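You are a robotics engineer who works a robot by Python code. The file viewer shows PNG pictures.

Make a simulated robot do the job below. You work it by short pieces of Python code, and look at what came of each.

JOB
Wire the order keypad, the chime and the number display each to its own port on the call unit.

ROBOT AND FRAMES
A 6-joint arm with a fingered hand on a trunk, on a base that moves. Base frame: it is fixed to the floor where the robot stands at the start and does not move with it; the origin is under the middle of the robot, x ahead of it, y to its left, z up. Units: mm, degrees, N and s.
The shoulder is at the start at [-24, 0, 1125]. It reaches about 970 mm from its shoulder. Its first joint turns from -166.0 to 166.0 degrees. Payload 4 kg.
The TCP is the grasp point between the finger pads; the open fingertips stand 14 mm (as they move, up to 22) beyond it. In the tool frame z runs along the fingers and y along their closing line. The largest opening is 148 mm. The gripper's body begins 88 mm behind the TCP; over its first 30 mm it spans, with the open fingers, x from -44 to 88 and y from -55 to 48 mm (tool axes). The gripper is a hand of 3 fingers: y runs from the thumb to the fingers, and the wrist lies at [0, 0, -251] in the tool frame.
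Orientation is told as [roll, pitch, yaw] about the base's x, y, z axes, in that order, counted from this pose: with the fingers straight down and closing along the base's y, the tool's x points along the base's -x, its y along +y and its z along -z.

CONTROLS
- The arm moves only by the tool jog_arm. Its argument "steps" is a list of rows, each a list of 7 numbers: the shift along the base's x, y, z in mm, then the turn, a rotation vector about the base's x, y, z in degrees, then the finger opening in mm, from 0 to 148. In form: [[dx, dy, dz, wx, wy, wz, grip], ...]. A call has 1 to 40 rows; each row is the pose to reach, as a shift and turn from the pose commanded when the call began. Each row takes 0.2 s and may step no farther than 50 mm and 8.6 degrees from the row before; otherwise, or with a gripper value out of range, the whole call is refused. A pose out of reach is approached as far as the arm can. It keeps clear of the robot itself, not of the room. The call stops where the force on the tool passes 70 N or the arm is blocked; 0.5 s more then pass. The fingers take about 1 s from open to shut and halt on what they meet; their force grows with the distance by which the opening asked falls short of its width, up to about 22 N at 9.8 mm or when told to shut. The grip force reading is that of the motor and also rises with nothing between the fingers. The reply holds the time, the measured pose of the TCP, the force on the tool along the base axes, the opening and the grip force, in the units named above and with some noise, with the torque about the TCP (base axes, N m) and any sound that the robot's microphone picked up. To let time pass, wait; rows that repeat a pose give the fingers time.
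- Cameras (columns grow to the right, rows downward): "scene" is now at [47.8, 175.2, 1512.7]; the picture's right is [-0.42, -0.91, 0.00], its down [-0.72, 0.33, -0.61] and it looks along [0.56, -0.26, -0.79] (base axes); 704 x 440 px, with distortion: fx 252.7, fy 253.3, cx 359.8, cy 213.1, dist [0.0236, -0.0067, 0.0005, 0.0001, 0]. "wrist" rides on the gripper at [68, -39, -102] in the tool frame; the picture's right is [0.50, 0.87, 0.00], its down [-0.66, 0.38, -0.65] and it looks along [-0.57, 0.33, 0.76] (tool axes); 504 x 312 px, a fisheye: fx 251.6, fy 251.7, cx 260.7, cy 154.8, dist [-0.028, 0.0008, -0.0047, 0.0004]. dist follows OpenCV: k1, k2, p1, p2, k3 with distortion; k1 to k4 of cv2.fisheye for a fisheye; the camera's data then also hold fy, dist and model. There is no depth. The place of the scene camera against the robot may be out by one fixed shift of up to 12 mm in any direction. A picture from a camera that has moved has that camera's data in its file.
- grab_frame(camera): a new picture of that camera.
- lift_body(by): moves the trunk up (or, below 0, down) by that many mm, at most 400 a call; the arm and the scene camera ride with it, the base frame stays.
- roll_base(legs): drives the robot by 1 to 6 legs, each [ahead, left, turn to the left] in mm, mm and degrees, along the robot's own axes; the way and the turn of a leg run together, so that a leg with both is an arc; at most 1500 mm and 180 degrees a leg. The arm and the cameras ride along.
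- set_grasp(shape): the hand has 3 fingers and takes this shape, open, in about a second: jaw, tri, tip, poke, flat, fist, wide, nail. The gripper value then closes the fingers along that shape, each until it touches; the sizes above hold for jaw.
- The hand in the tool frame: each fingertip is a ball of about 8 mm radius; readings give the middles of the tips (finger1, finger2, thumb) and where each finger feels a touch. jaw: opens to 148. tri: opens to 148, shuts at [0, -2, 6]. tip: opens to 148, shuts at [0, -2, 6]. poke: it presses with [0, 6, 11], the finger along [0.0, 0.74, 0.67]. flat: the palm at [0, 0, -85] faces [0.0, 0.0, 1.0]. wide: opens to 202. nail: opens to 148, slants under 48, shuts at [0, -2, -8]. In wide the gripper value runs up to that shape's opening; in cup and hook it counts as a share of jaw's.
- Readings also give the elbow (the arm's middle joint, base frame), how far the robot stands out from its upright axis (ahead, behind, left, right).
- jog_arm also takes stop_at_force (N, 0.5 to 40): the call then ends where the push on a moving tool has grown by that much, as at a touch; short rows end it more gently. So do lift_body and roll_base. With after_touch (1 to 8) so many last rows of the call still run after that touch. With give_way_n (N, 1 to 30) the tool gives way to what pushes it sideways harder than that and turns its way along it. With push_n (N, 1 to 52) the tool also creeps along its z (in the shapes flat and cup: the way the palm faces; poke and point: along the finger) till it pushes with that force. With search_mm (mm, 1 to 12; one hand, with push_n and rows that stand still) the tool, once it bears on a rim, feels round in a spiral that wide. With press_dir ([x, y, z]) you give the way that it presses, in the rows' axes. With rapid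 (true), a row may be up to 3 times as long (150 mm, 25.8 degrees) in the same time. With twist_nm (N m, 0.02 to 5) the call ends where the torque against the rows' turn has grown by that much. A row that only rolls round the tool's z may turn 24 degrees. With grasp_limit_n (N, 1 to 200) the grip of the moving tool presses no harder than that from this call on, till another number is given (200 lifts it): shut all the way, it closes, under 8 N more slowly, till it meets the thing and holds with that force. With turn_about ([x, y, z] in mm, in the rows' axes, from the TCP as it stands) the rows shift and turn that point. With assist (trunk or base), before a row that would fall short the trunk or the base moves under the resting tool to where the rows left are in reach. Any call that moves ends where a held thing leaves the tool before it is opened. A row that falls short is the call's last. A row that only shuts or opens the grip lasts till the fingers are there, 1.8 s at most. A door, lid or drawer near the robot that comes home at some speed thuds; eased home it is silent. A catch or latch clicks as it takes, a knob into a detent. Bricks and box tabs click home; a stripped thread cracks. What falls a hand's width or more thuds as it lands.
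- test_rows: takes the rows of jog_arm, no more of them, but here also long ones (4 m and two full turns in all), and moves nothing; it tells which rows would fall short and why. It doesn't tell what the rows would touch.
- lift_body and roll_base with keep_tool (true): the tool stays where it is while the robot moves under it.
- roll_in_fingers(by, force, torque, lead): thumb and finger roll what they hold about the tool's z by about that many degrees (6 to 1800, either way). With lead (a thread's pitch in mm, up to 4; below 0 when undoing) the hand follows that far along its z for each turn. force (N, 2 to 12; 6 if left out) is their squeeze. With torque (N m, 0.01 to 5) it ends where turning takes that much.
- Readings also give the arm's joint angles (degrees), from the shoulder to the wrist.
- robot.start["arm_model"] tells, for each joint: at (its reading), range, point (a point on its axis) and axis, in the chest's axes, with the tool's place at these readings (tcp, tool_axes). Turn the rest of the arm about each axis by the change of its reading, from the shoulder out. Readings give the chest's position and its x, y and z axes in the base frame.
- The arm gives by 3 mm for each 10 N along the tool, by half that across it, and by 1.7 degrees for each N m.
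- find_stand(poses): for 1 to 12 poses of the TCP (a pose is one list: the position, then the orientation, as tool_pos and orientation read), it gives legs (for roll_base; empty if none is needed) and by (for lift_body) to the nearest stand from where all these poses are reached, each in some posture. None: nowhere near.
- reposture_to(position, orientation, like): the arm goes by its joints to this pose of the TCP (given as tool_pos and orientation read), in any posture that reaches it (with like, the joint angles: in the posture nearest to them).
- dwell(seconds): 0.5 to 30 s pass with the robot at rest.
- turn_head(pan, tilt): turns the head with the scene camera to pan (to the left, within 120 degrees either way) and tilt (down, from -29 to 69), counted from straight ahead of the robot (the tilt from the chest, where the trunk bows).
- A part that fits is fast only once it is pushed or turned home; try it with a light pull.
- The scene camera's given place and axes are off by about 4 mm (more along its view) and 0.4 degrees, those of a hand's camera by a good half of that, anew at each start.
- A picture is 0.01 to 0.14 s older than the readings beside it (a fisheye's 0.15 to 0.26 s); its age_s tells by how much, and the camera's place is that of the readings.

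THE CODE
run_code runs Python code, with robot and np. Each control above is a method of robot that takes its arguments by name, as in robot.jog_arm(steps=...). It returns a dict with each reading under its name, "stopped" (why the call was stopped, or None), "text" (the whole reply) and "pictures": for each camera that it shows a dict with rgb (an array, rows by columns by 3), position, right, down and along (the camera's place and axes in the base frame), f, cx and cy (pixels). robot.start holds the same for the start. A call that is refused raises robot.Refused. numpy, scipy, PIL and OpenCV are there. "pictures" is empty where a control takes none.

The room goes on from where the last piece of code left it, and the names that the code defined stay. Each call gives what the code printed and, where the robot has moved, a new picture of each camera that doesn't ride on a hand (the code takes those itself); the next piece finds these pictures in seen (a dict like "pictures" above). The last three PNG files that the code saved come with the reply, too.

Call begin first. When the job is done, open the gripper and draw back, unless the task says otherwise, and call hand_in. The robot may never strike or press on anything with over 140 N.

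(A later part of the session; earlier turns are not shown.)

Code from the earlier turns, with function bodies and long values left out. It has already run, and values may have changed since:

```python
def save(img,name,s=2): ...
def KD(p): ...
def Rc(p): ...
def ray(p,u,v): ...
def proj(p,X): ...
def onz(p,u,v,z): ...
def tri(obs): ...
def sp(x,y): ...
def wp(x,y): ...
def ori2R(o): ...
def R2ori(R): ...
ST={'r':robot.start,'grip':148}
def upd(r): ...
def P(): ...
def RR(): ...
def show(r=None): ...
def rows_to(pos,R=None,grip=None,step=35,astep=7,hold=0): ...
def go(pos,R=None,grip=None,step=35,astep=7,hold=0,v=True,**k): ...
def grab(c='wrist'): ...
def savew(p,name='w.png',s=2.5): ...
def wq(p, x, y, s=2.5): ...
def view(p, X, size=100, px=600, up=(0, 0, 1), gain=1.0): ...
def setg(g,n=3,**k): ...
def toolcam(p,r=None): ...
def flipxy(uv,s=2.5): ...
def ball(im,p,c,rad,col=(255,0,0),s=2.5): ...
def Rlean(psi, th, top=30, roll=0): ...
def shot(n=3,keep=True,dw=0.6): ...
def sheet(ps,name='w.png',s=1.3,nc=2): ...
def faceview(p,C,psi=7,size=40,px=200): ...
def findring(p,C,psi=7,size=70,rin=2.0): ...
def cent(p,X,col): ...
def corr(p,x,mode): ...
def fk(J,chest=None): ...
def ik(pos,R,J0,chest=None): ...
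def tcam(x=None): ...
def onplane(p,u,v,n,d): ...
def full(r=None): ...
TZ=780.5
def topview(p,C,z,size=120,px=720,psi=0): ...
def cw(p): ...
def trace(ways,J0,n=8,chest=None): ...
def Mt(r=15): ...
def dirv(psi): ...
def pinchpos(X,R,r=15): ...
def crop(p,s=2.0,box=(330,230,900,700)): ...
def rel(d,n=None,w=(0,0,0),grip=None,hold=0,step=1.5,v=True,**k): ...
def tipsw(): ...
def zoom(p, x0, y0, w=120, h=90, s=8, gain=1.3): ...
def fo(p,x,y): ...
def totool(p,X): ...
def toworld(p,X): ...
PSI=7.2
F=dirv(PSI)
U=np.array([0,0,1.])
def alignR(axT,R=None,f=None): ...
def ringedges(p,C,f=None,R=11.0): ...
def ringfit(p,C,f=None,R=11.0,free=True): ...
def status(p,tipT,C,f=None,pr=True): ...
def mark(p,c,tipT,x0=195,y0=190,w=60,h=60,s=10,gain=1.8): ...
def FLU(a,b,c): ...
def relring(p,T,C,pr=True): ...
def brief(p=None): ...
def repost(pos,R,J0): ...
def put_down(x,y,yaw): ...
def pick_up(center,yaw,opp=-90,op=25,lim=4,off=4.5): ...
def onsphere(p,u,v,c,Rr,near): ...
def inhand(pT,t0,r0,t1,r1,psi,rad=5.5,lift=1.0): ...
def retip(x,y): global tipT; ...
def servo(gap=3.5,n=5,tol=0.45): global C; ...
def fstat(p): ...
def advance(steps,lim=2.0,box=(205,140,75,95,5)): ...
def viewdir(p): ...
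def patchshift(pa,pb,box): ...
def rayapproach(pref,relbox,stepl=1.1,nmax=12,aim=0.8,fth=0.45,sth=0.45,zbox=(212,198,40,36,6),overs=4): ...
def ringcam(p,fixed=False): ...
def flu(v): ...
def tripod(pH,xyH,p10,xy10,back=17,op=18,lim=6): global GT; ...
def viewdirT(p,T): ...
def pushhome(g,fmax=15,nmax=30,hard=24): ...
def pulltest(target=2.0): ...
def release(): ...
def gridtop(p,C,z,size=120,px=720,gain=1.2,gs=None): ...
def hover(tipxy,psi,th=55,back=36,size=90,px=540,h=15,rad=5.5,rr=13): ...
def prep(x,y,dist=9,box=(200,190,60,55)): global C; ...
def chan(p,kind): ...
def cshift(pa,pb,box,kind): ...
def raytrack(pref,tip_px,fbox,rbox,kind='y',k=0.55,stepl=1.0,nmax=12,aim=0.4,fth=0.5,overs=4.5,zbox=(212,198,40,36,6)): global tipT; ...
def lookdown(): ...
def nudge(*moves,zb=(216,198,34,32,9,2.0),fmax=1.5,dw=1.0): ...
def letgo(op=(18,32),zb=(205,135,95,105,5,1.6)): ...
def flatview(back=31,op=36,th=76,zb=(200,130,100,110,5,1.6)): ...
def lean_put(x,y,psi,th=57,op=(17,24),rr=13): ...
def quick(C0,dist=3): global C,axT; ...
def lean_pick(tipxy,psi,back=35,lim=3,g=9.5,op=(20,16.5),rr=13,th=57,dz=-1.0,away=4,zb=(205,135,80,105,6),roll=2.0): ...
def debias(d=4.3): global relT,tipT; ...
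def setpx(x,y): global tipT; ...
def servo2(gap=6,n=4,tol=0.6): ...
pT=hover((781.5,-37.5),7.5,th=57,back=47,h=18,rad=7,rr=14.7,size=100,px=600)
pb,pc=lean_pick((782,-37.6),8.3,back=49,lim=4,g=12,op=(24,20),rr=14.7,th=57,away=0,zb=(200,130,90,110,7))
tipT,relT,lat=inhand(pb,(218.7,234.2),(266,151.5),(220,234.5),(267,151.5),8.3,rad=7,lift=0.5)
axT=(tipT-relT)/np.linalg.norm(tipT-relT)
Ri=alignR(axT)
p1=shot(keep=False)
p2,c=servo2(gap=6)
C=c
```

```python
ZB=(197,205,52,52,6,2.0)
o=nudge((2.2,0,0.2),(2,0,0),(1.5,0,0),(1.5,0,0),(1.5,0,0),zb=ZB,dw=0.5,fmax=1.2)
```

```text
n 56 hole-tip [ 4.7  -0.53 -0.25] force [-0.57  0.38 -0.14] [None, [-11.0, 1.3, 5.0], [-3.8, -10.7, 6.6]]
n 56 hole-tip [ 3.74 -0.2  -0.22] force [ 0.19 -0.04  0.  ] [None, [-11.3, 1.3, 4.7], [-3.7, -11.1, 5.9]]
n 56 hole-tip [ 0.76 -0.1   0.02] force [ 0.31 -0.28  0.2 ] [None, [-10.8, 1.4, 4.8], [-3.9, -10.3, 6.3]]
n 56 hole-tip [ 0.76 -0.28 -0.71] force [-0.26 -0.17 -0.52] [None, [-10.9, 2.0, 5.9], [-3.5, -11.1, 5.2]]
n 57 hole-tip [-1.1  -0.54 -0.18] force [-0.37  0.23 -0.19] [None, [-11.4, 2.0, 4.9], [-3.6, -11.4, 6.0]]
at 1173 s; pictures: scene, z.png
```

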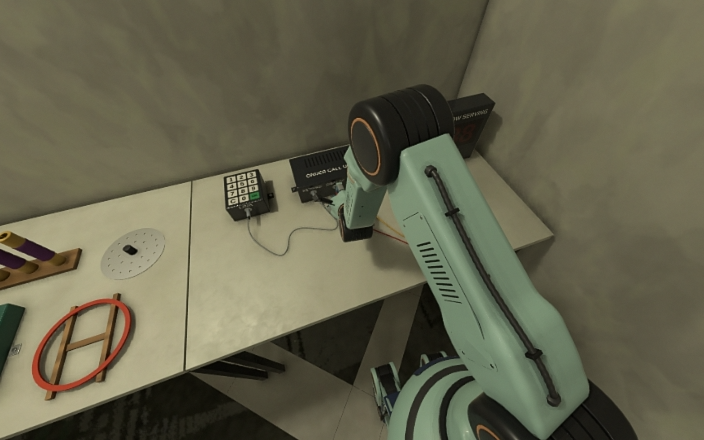

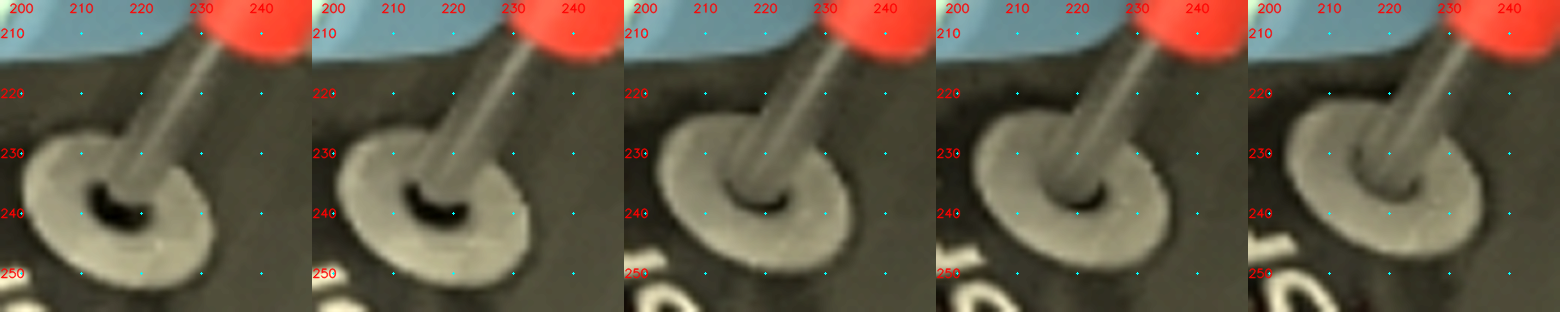

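```python
ZB=(203,190,55,58,6,2.0)
o=nudge((2,0,-0.1),(2,0,0),(2,0,0),(1.5,0,0),(1.5,0,0),zb=ZB,dw=0.5,fmax=2.8)
```

```text
n 55 hole-tip [-2.65 -1.19  0.34] force [-0.21  0.23 -0.19] [None, [-10.9, 1.9, 5.0], [-3.8, -10.9, 5.6]]
n 49 hole-tip [-4.97 -0.92 -0.4 ] force [-0.56 -0.26  0.16] [None, [-10.7, 1.8, 4.7], [-4.1, -11.2, 6.3]]
n 44 hole-tip [-7.67 -0.88 -0.24] force [-0.4  -0.21 -0.37] [None, [-11.4, 1.3, 5.0], [-3.8, -10.7, 6.0]]
n 44 hole-tip [-7.53 -0.73 -0.19] force [-1.83  0.24 -0.02] [None, [-10.5, 2.0, 5.0], [-4.8, -11.2, 5.8]]
n 45 hole-tip [-11.96   0.9    1.77] force [-1.37  0.39  0.65] [None, [-10.2, 1.8, 4.9], [-3.6, -10.8, 5.9]]
at 1180 s; pictures: scene, z.png
```

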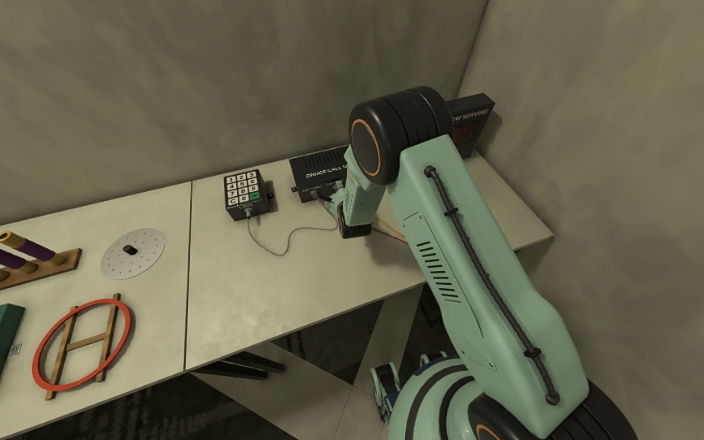

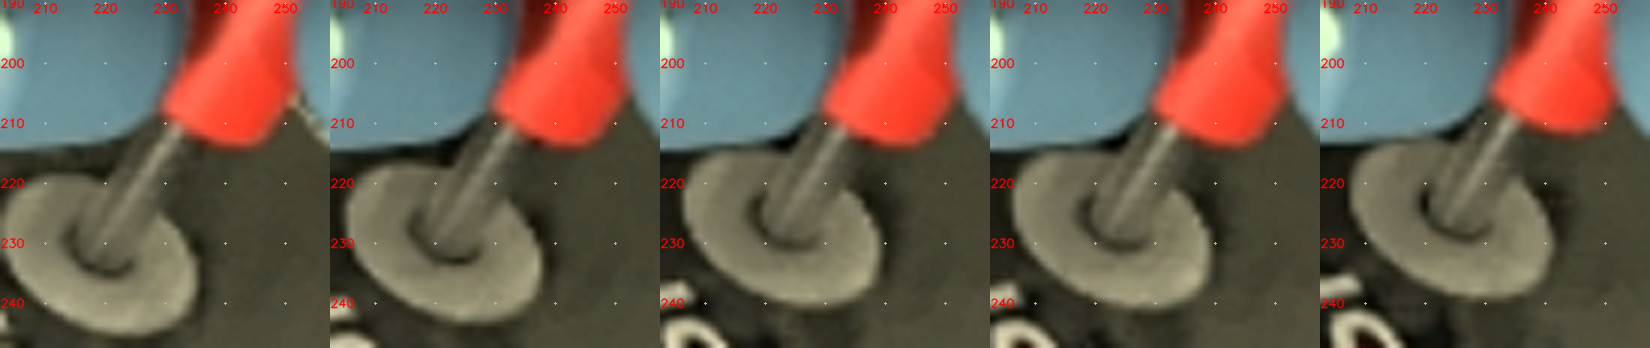

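```python
rel([0,0,0],grip=11,hold=3,grasp_limit_n=6,v=False); print(ST['r']['gripper_force'],ST['r']['fingertips'])
ZB=(205,150,75,95,6,1.8)
o=nudge((0,0,0),(1.2,0,0.2),(1.0,0,0),zb=ZB,dw=0.5,fmax=3.2); print(ST['r']['gripper_force'],ST['r']['fingertips'])
```

```text
3.2 [[10.5, 6.6, 4.1], [-12.0, 7.0, 4.4], [0.0, -15.1, 4.8]]
n 45 hole-tip [-11.96   0.9    1.81] force [-0.93 -0.17  0.44] [None, [-10.4, 1.4, 4.3], [-2.9, -10.9, 5.9]]
n 45 hole-tip [-10.28  -1.16  -0.56] force [-2.33 -0.38  0.1 ] [[1.0, -0.6, 5.8], [-10.5, 1.8, 4.9], [-3.4, -9.8, 6.3]]
n 45 hole-tip [-10.77  -1.03  -0.88] force [-2.56  0.07 -0.17] [[0.8, -1.1, 5.7], [-10.1, 2.1, 4.7], [-3.1, -9.5, 5.6]]
6.2 [[5.3, 3.0, 1.5], [-10.8, 7.5, 5.2], [-0.7, -14.6, 4.6]]
at 1185 s; pictures: scene, z.png
```

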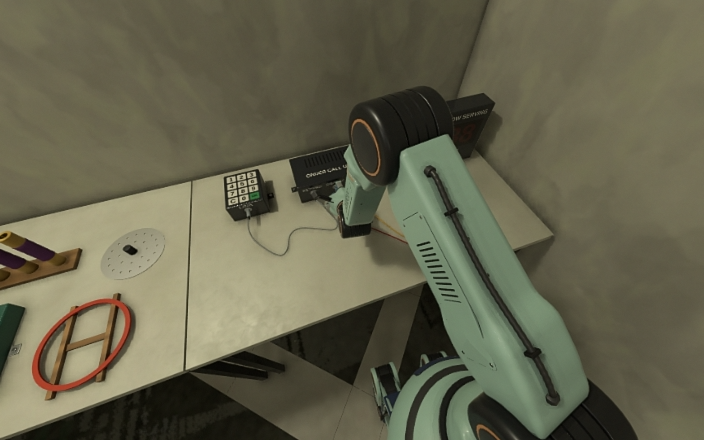

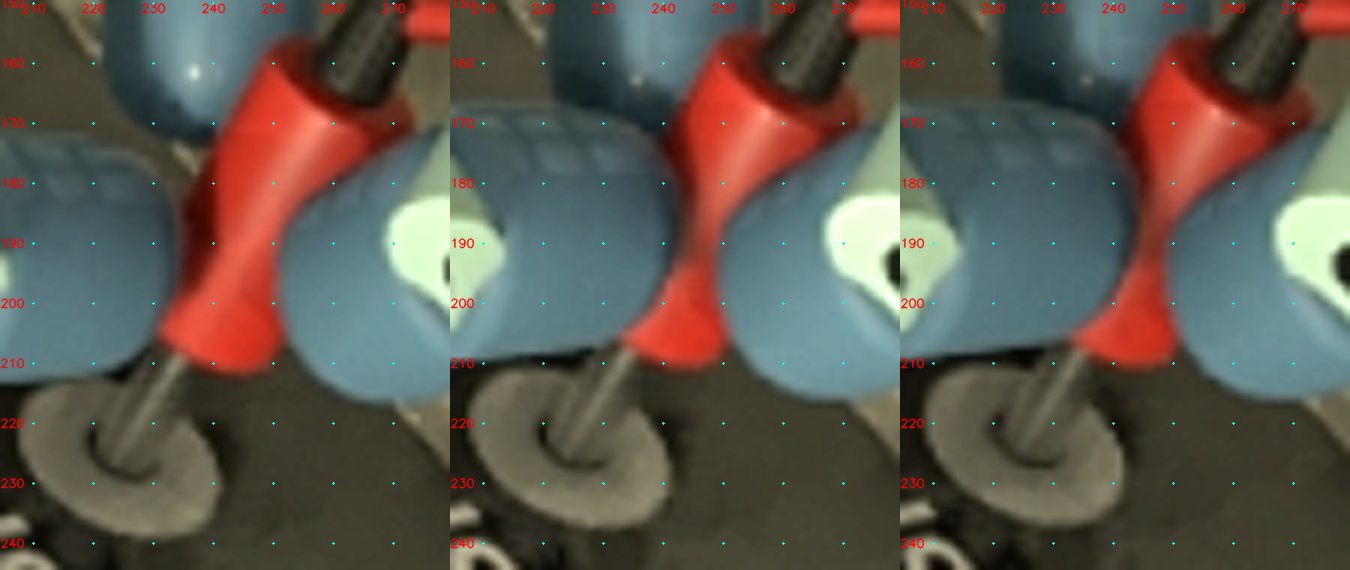

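```python
o=nudge((1.2,0,0),zb=ZB,dw=0.5,fmax=3.2)
pH=letgo(op=(22,38),zb=(200,120,110,120,6,1.6))
```

```text
n 44 hole-tip [-12.34  -0.61   0.01] force [-3.54 -0.69  0.26] [[1.1, -1.8, 6.5], [-10.2, 1.7, 6.0], [-2.4, -10.5, 5.8]]
at 1190 s; pictures: scene, z.png, y.png
```

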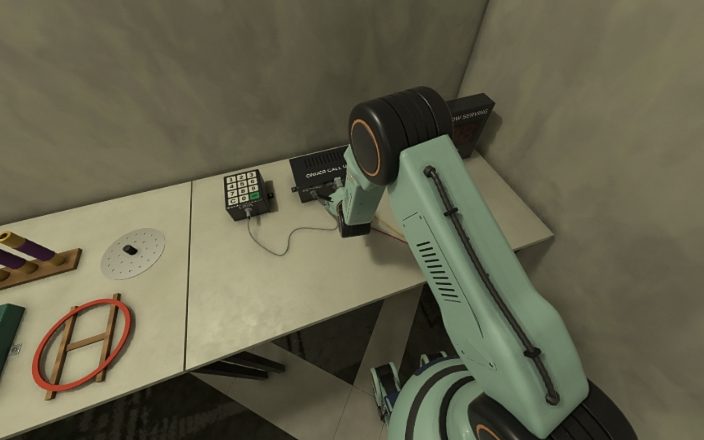

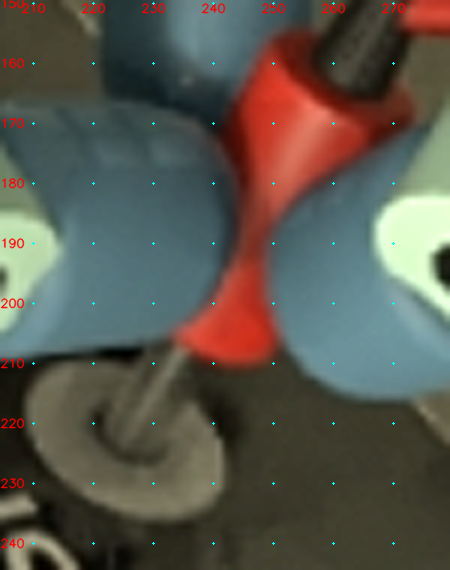

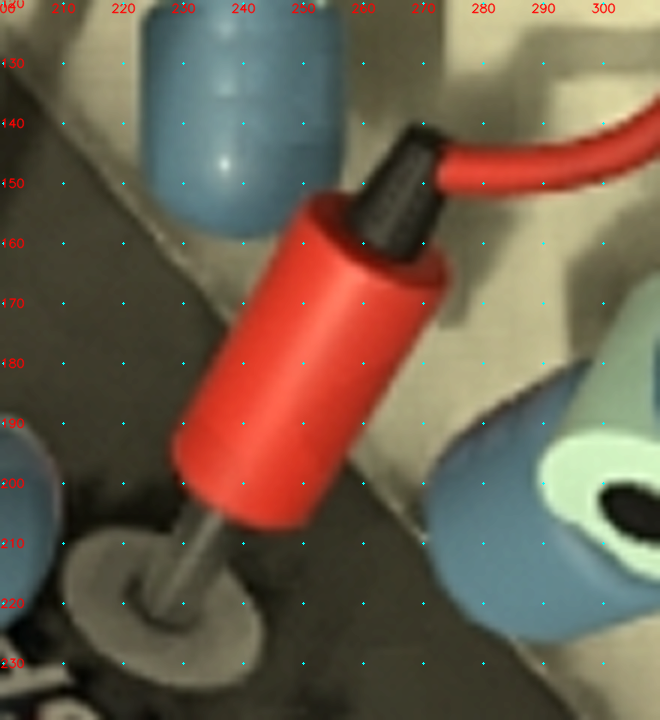

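```python
p10=flatview(back=40,op=40,zb=(195,120,115,125,6,1.6))
```

```text
t 1191.7 pos [812.4, -11.2, 830.9] ori [63.3, 57.3, -105.8] F [0.6, -0.2, -0.1] M [0.0, -0.02, -0.01] w 39.8 gf 0.1 stop None J [-17.2, 59.3, 0.0, 112.5, 10.4, -75.5, 57.8]
at 1192 s; pictures: scene, z.png
```

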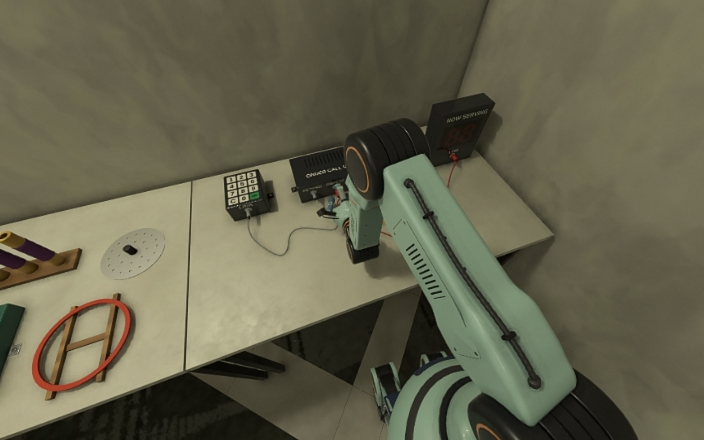

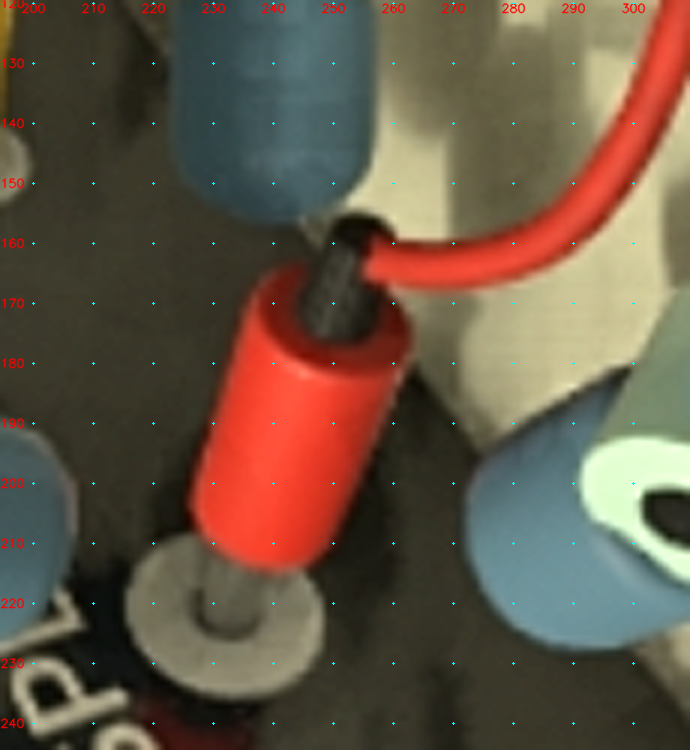

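```python
g=tripod(pH,(271.8,143.8),p10,(255.3,159),back=19,op=24)
```

```text
[858.88  -5.72 827.  ] 48 [857.7   -5.82 826.5 ] 40
rear [-56.09   0.    -1.6 ] 56.11343626371304 [0.05 0.05]
move [ 2.69 -0.42 -4.01]
left [ 0.57 -1.12 -0.16] 41
4.1 [[10.5, 5.8, 6.2], [-11.1, 7.6, 7.1], [0.8, -13.5, 6.6]] [[6.6, 2.8, 8.2], [-6.7, 3.6, 6.0], [0.0, -7.7, 6.4]] [ 0.32  0.17 -0.11]
at 1200 s; pictures: scene, z.png
```

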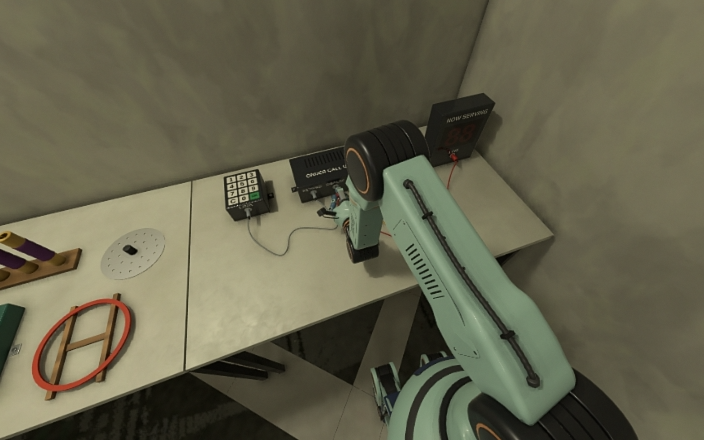

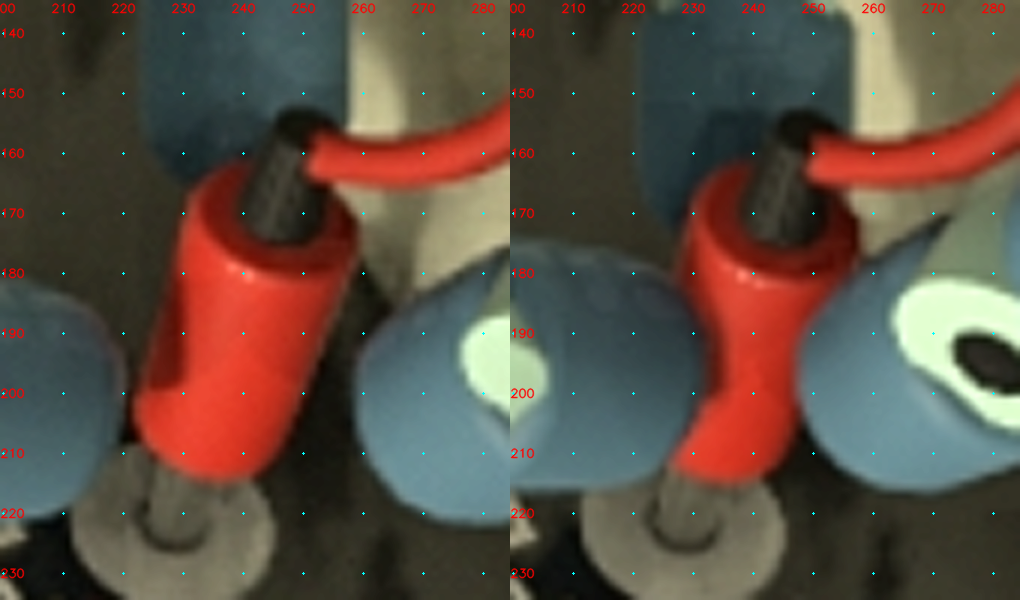

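```python
ok=pushhome(g,nmax=36,hard=26); print(ok)
if ok:
    pulltest(); pb=release()
else:
    p=shot(keep=False); save(zoom(p,195,120,115,125,6,1.6),'z.png',1)
```

```text
-37.3:-2.1/-0.3/0.1 | -36.2:-4.2/-0.5/0.2 | -32.7:-3.3/-0.5/-0.1 | -32.8:-2.3/-0.5/0.4 | -30.0:-3.7/-0.9/-0.2 | -31.3:-4.7/-0.6/-0.2 | -29.6:-6.2/-0.0/0.7 | -29.2:-7.3/-0.2/0.2 | -28.6:-8.6/0.1/0.1 | -28.3:-9.8/-0.9/0.1 | -26.0:-11.5/0.7/0.4 | -25.0:-8.7/0.2/-0.1 | -22.8:-9.2/0.0/0.2 | -23.6:-8.8/1.0/1.1 | -21.9:-9.0/0.3/-0.1 | -21.9:-9.1/0.1/-0.2 | -19.6:-9.6/1.2/0.1 | -19.0:-9.2/0.7/0.0 | -18.4:-9.1/-0.2/0.1['heard: snap'] | -18.3:-9.3/0.8/-0.3 | -16.9:-11.1/-0.5/0.0 | -16.8:-12.1/-0.5/0.3 | -16.7:-13.7/0.0/0.8 | -16.5:-17.0/-1.0/1.1
True
pull -16.8:-10.3 | -17.1:-4.9 | -17.2:-1.3 | -17.2:1.9 | -17.4:4.7
at 1245 s; pictures: scene, z.png
```

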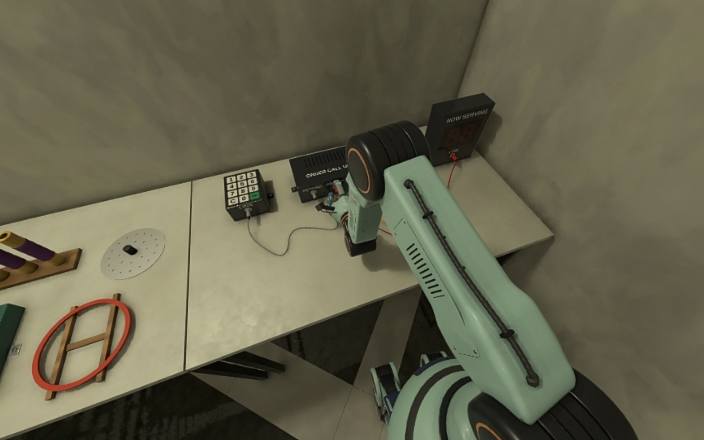

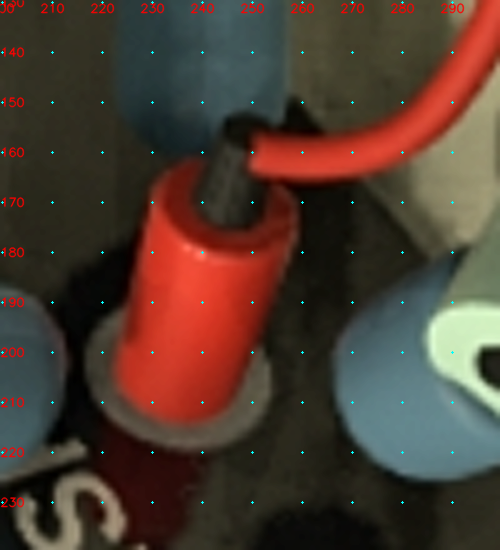

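```python
rel(U*30-F*4,step=5,v=False); rel(U*30-F*20,step=10,v=False)
go(P()-F*30+U*40,grip=140,step=15,hold=3,v=True)
pb=shot(keep=False); savew(pb)
save(gridtop(cw(pb),[845,-8],827,240,900,1.5),'t.png',1)
```

```text
t 1249.1 pos [782.1, -15.1, 925.6] ori [63.4, 57.4, -105.8] F [-0.5, -0.3, 0.0] M [-0.01, -0.02, -0.06] w 140.3 gf 0.0 stop None J [-18.4, 43.6, 0.0, 126.0, 11.8, -73.4, 57.1]
at 1250 s; pictures: scene, w.png, t.png
```

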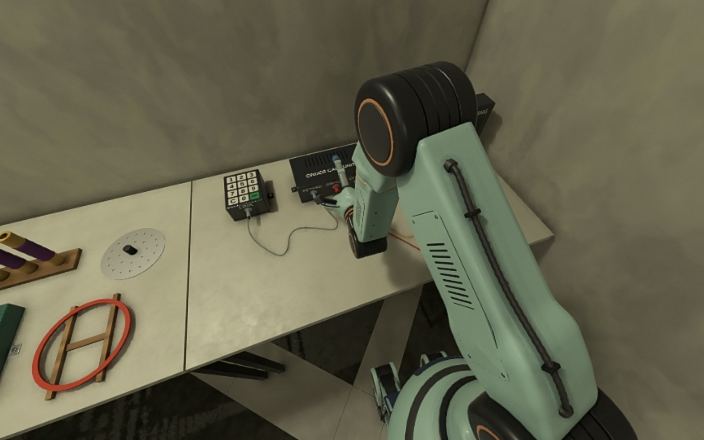

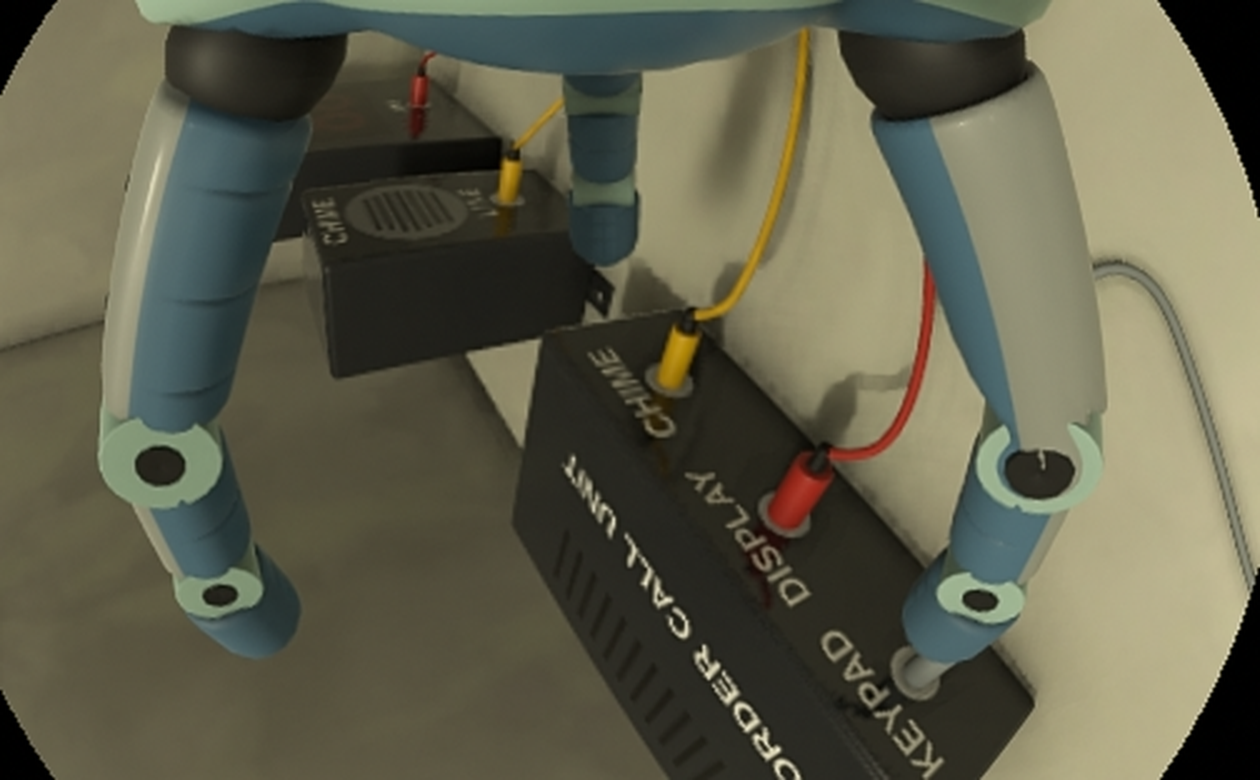

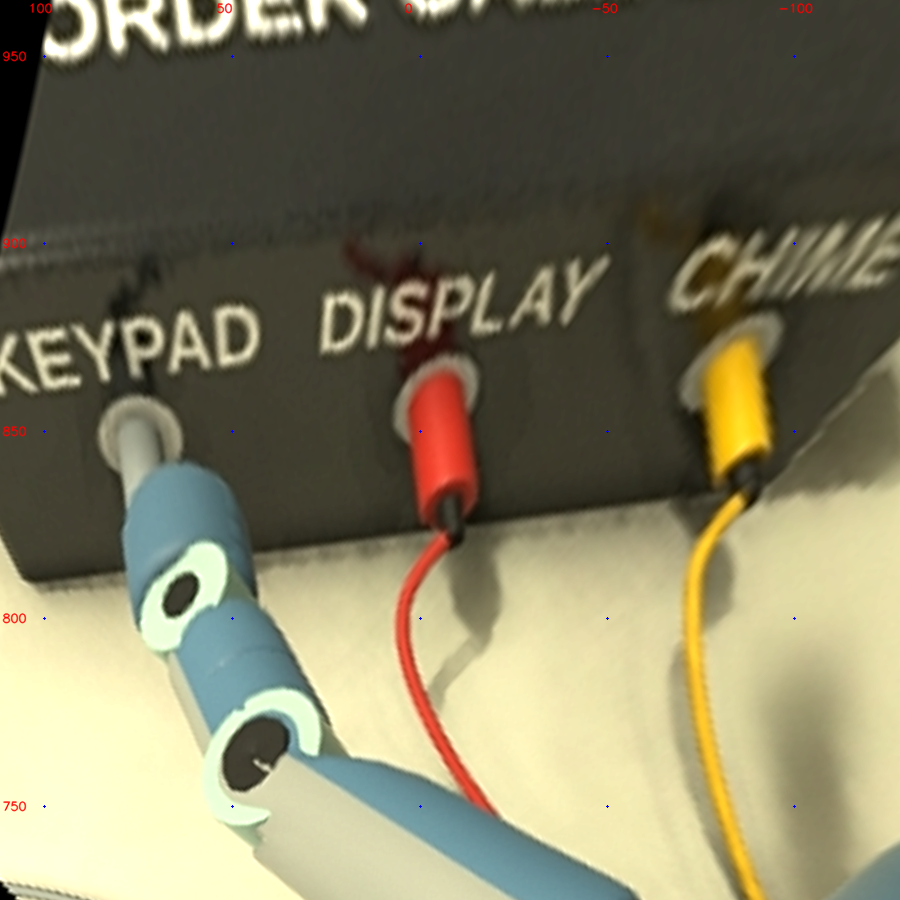

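```python
go([740,330,945],Rlean(PSI+15,70),step=30,hold=2)
pb=shot(keep=False); savew(pb)
go([640,100,1010],Rlean(PSI,65),step=35,v=False)
go([620,-380,1040],Rlean(PSI-25,60),step=35,hold=2)
robot.dwell(seconds=2)
ps=robot.grab_frame(camera='scene')['pictures']['scene']
save(ps['rgb'][80:290,200:560],'s.png',3.5)
```

```text
t 1252.9 pos [741.2, 329.1, 947.9] ori [54.0, 54.2, -98.2] F [-0.2, -0.5, -0.1] M [-0.02, -0.01, 0.0] w 140.3 gf 0.0 stop None J [-50.1, 48.5, 0.0, 96.9, 38.9, -48.0, 35.4]
t 1256.5 pos [633.8, 16.6, 1013.4] ori [45.1, 51.6, -124.6] F [0.2, -0.3, -0.1] M [-0.02, -0.02, 0.03] w 140.3 gf 0.0 stop None J [-38.3, 16.2, 0.0, 146.9, 40.0, -58.1, 48.7]
at 1259 s; pictures: scene, w.png, s.png
```

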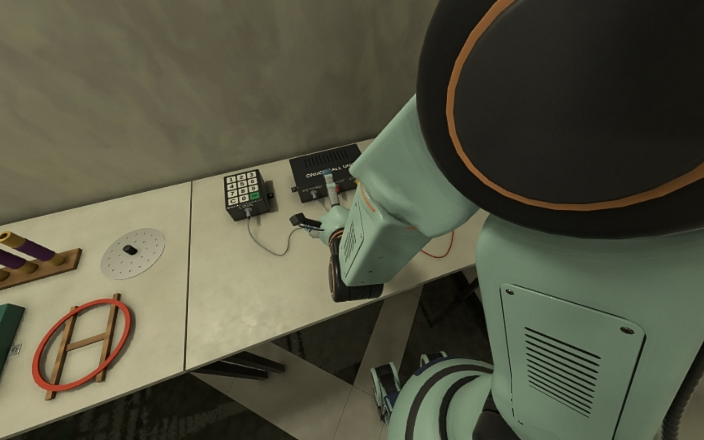

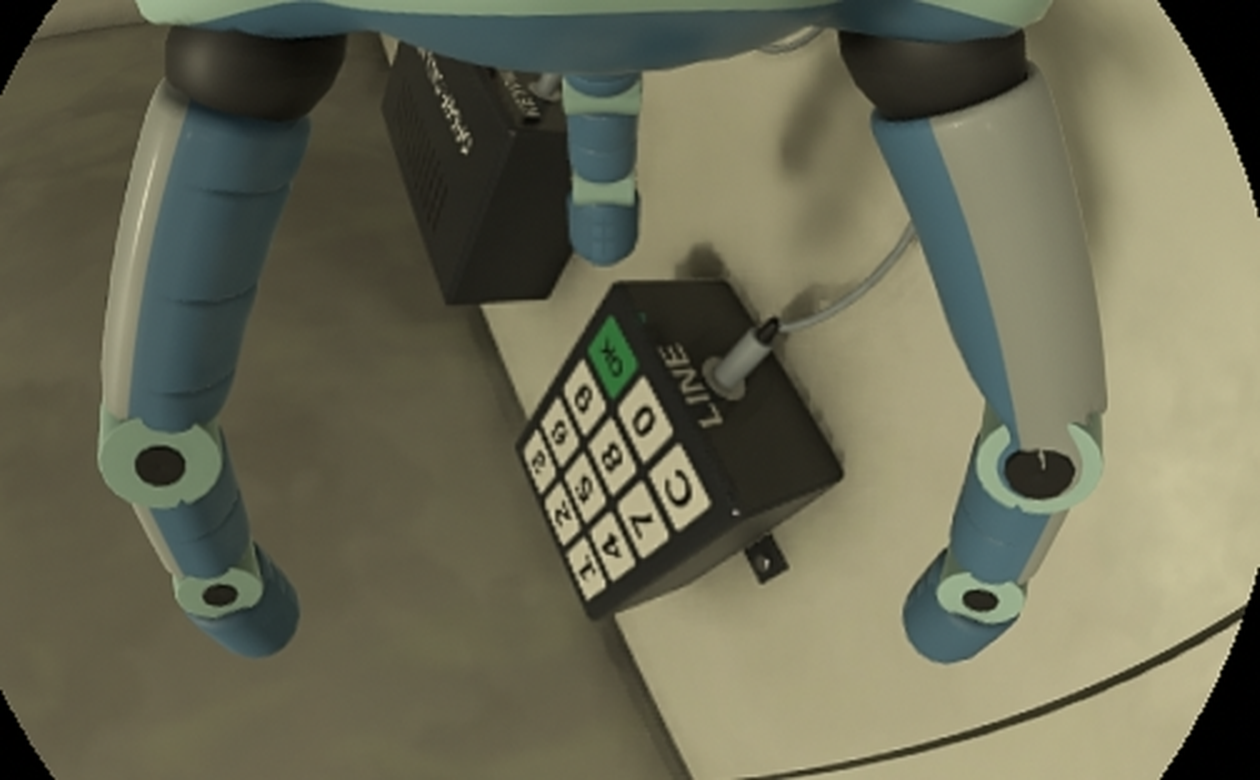

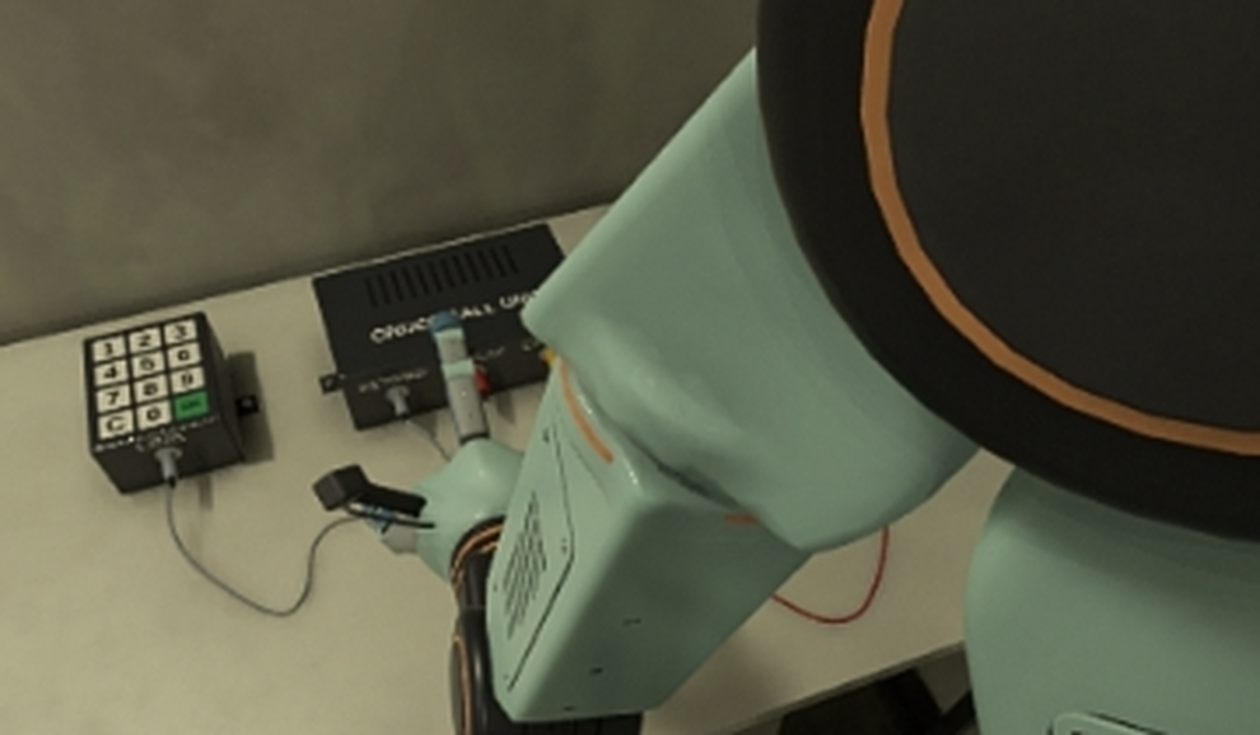

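```python
repost([600,-430,1010],ori2R([0,0,-140]),[35,18,0,105,0,48,90])
upd(robot.dwell(seconds=2)); print(ST['r']['text'])
ps=robot.grab_frame(camera='scene')['pictures']['scene']
save(ps['rgb'][80:290,200:560],'s.png',3.5)
```

```text
ik [ 33.9   18.64   0.   103.53   5.46  51.55  12.9 ] 0.0
t 1261.4 pos [600.2, -430.3, 1009.8] ori [-0.1, 0.2, -139.9] F [-0.2, 0.2, -0.3] M [0.02, 0.04, -0.02] w 140.3 gf 0.0 stop None J [34.1, 18.6, 0.0, 103.6, 5.7, 51.6, 12.3]
time_s: 1263.4
tool_pos: [599.1, -429.1, 1009.4]
orientation: [0.0, 0.1, -139.9]
wrist_force: [-0.7, -0.3, 0.5]
mean force: [-0.1, 0.1, 0.23]
moment: [0.01, 0.03, -0.02]
gripper_width: 140.3
gripper_force: 0.1
shape: tri
fingertips: [[67.0, 39.2, 5.9], [-66.9, 38.5, 5.2], [0.3, -77.9, 5.7]]
joint angles: [34.0, 18.6, 0.0, 103.6, 5.7, 51.5, 12.4]
elbow: [363.7, -253.4, 1444.0]
trunk travel left (down, up): [-273.0, 43.0]
robot x, y, heading: [217.0, -167.3, 0.1]
stands out: [474.0, 279.0, 347.0, 348.0]
chest position: [159.4, -168.1, 1127.7]
chest axes: [[0.991, -0.0007, -0.1339], [0.0007, 1.0, 0.0], [0.1339, -0.0001, 0.991]]
head pan, tilt: [-12.0, 54.9]
at 1263 s; pictures: scene, s.png
```

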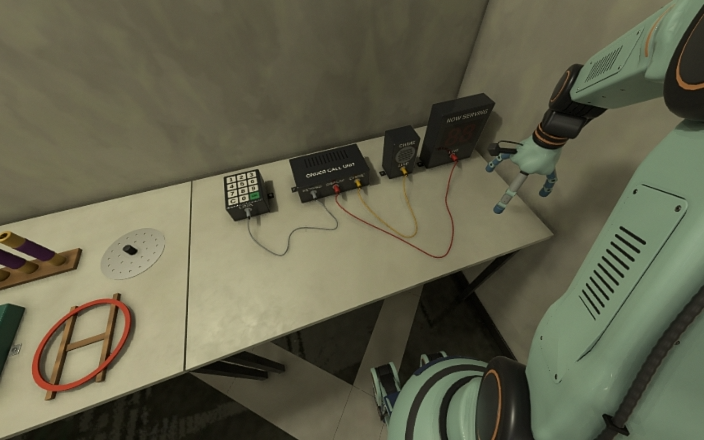

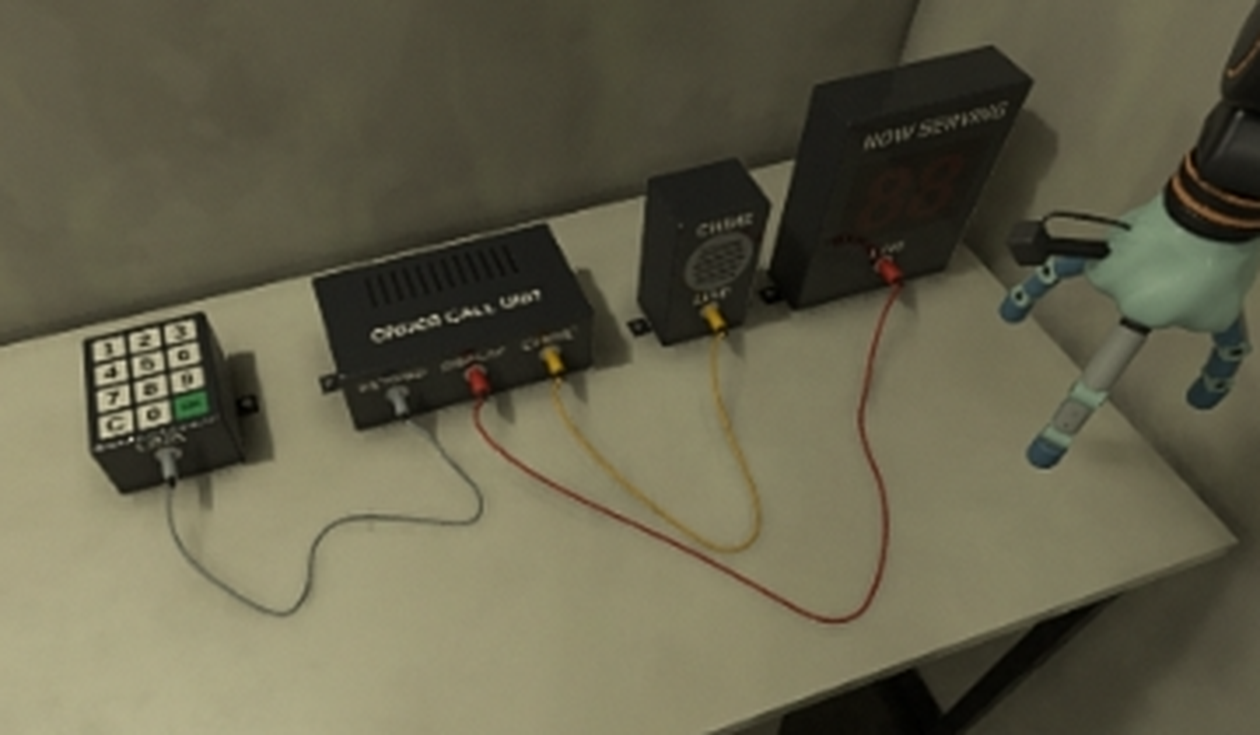

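Request:
hand_in()

```text
Handed in.
```

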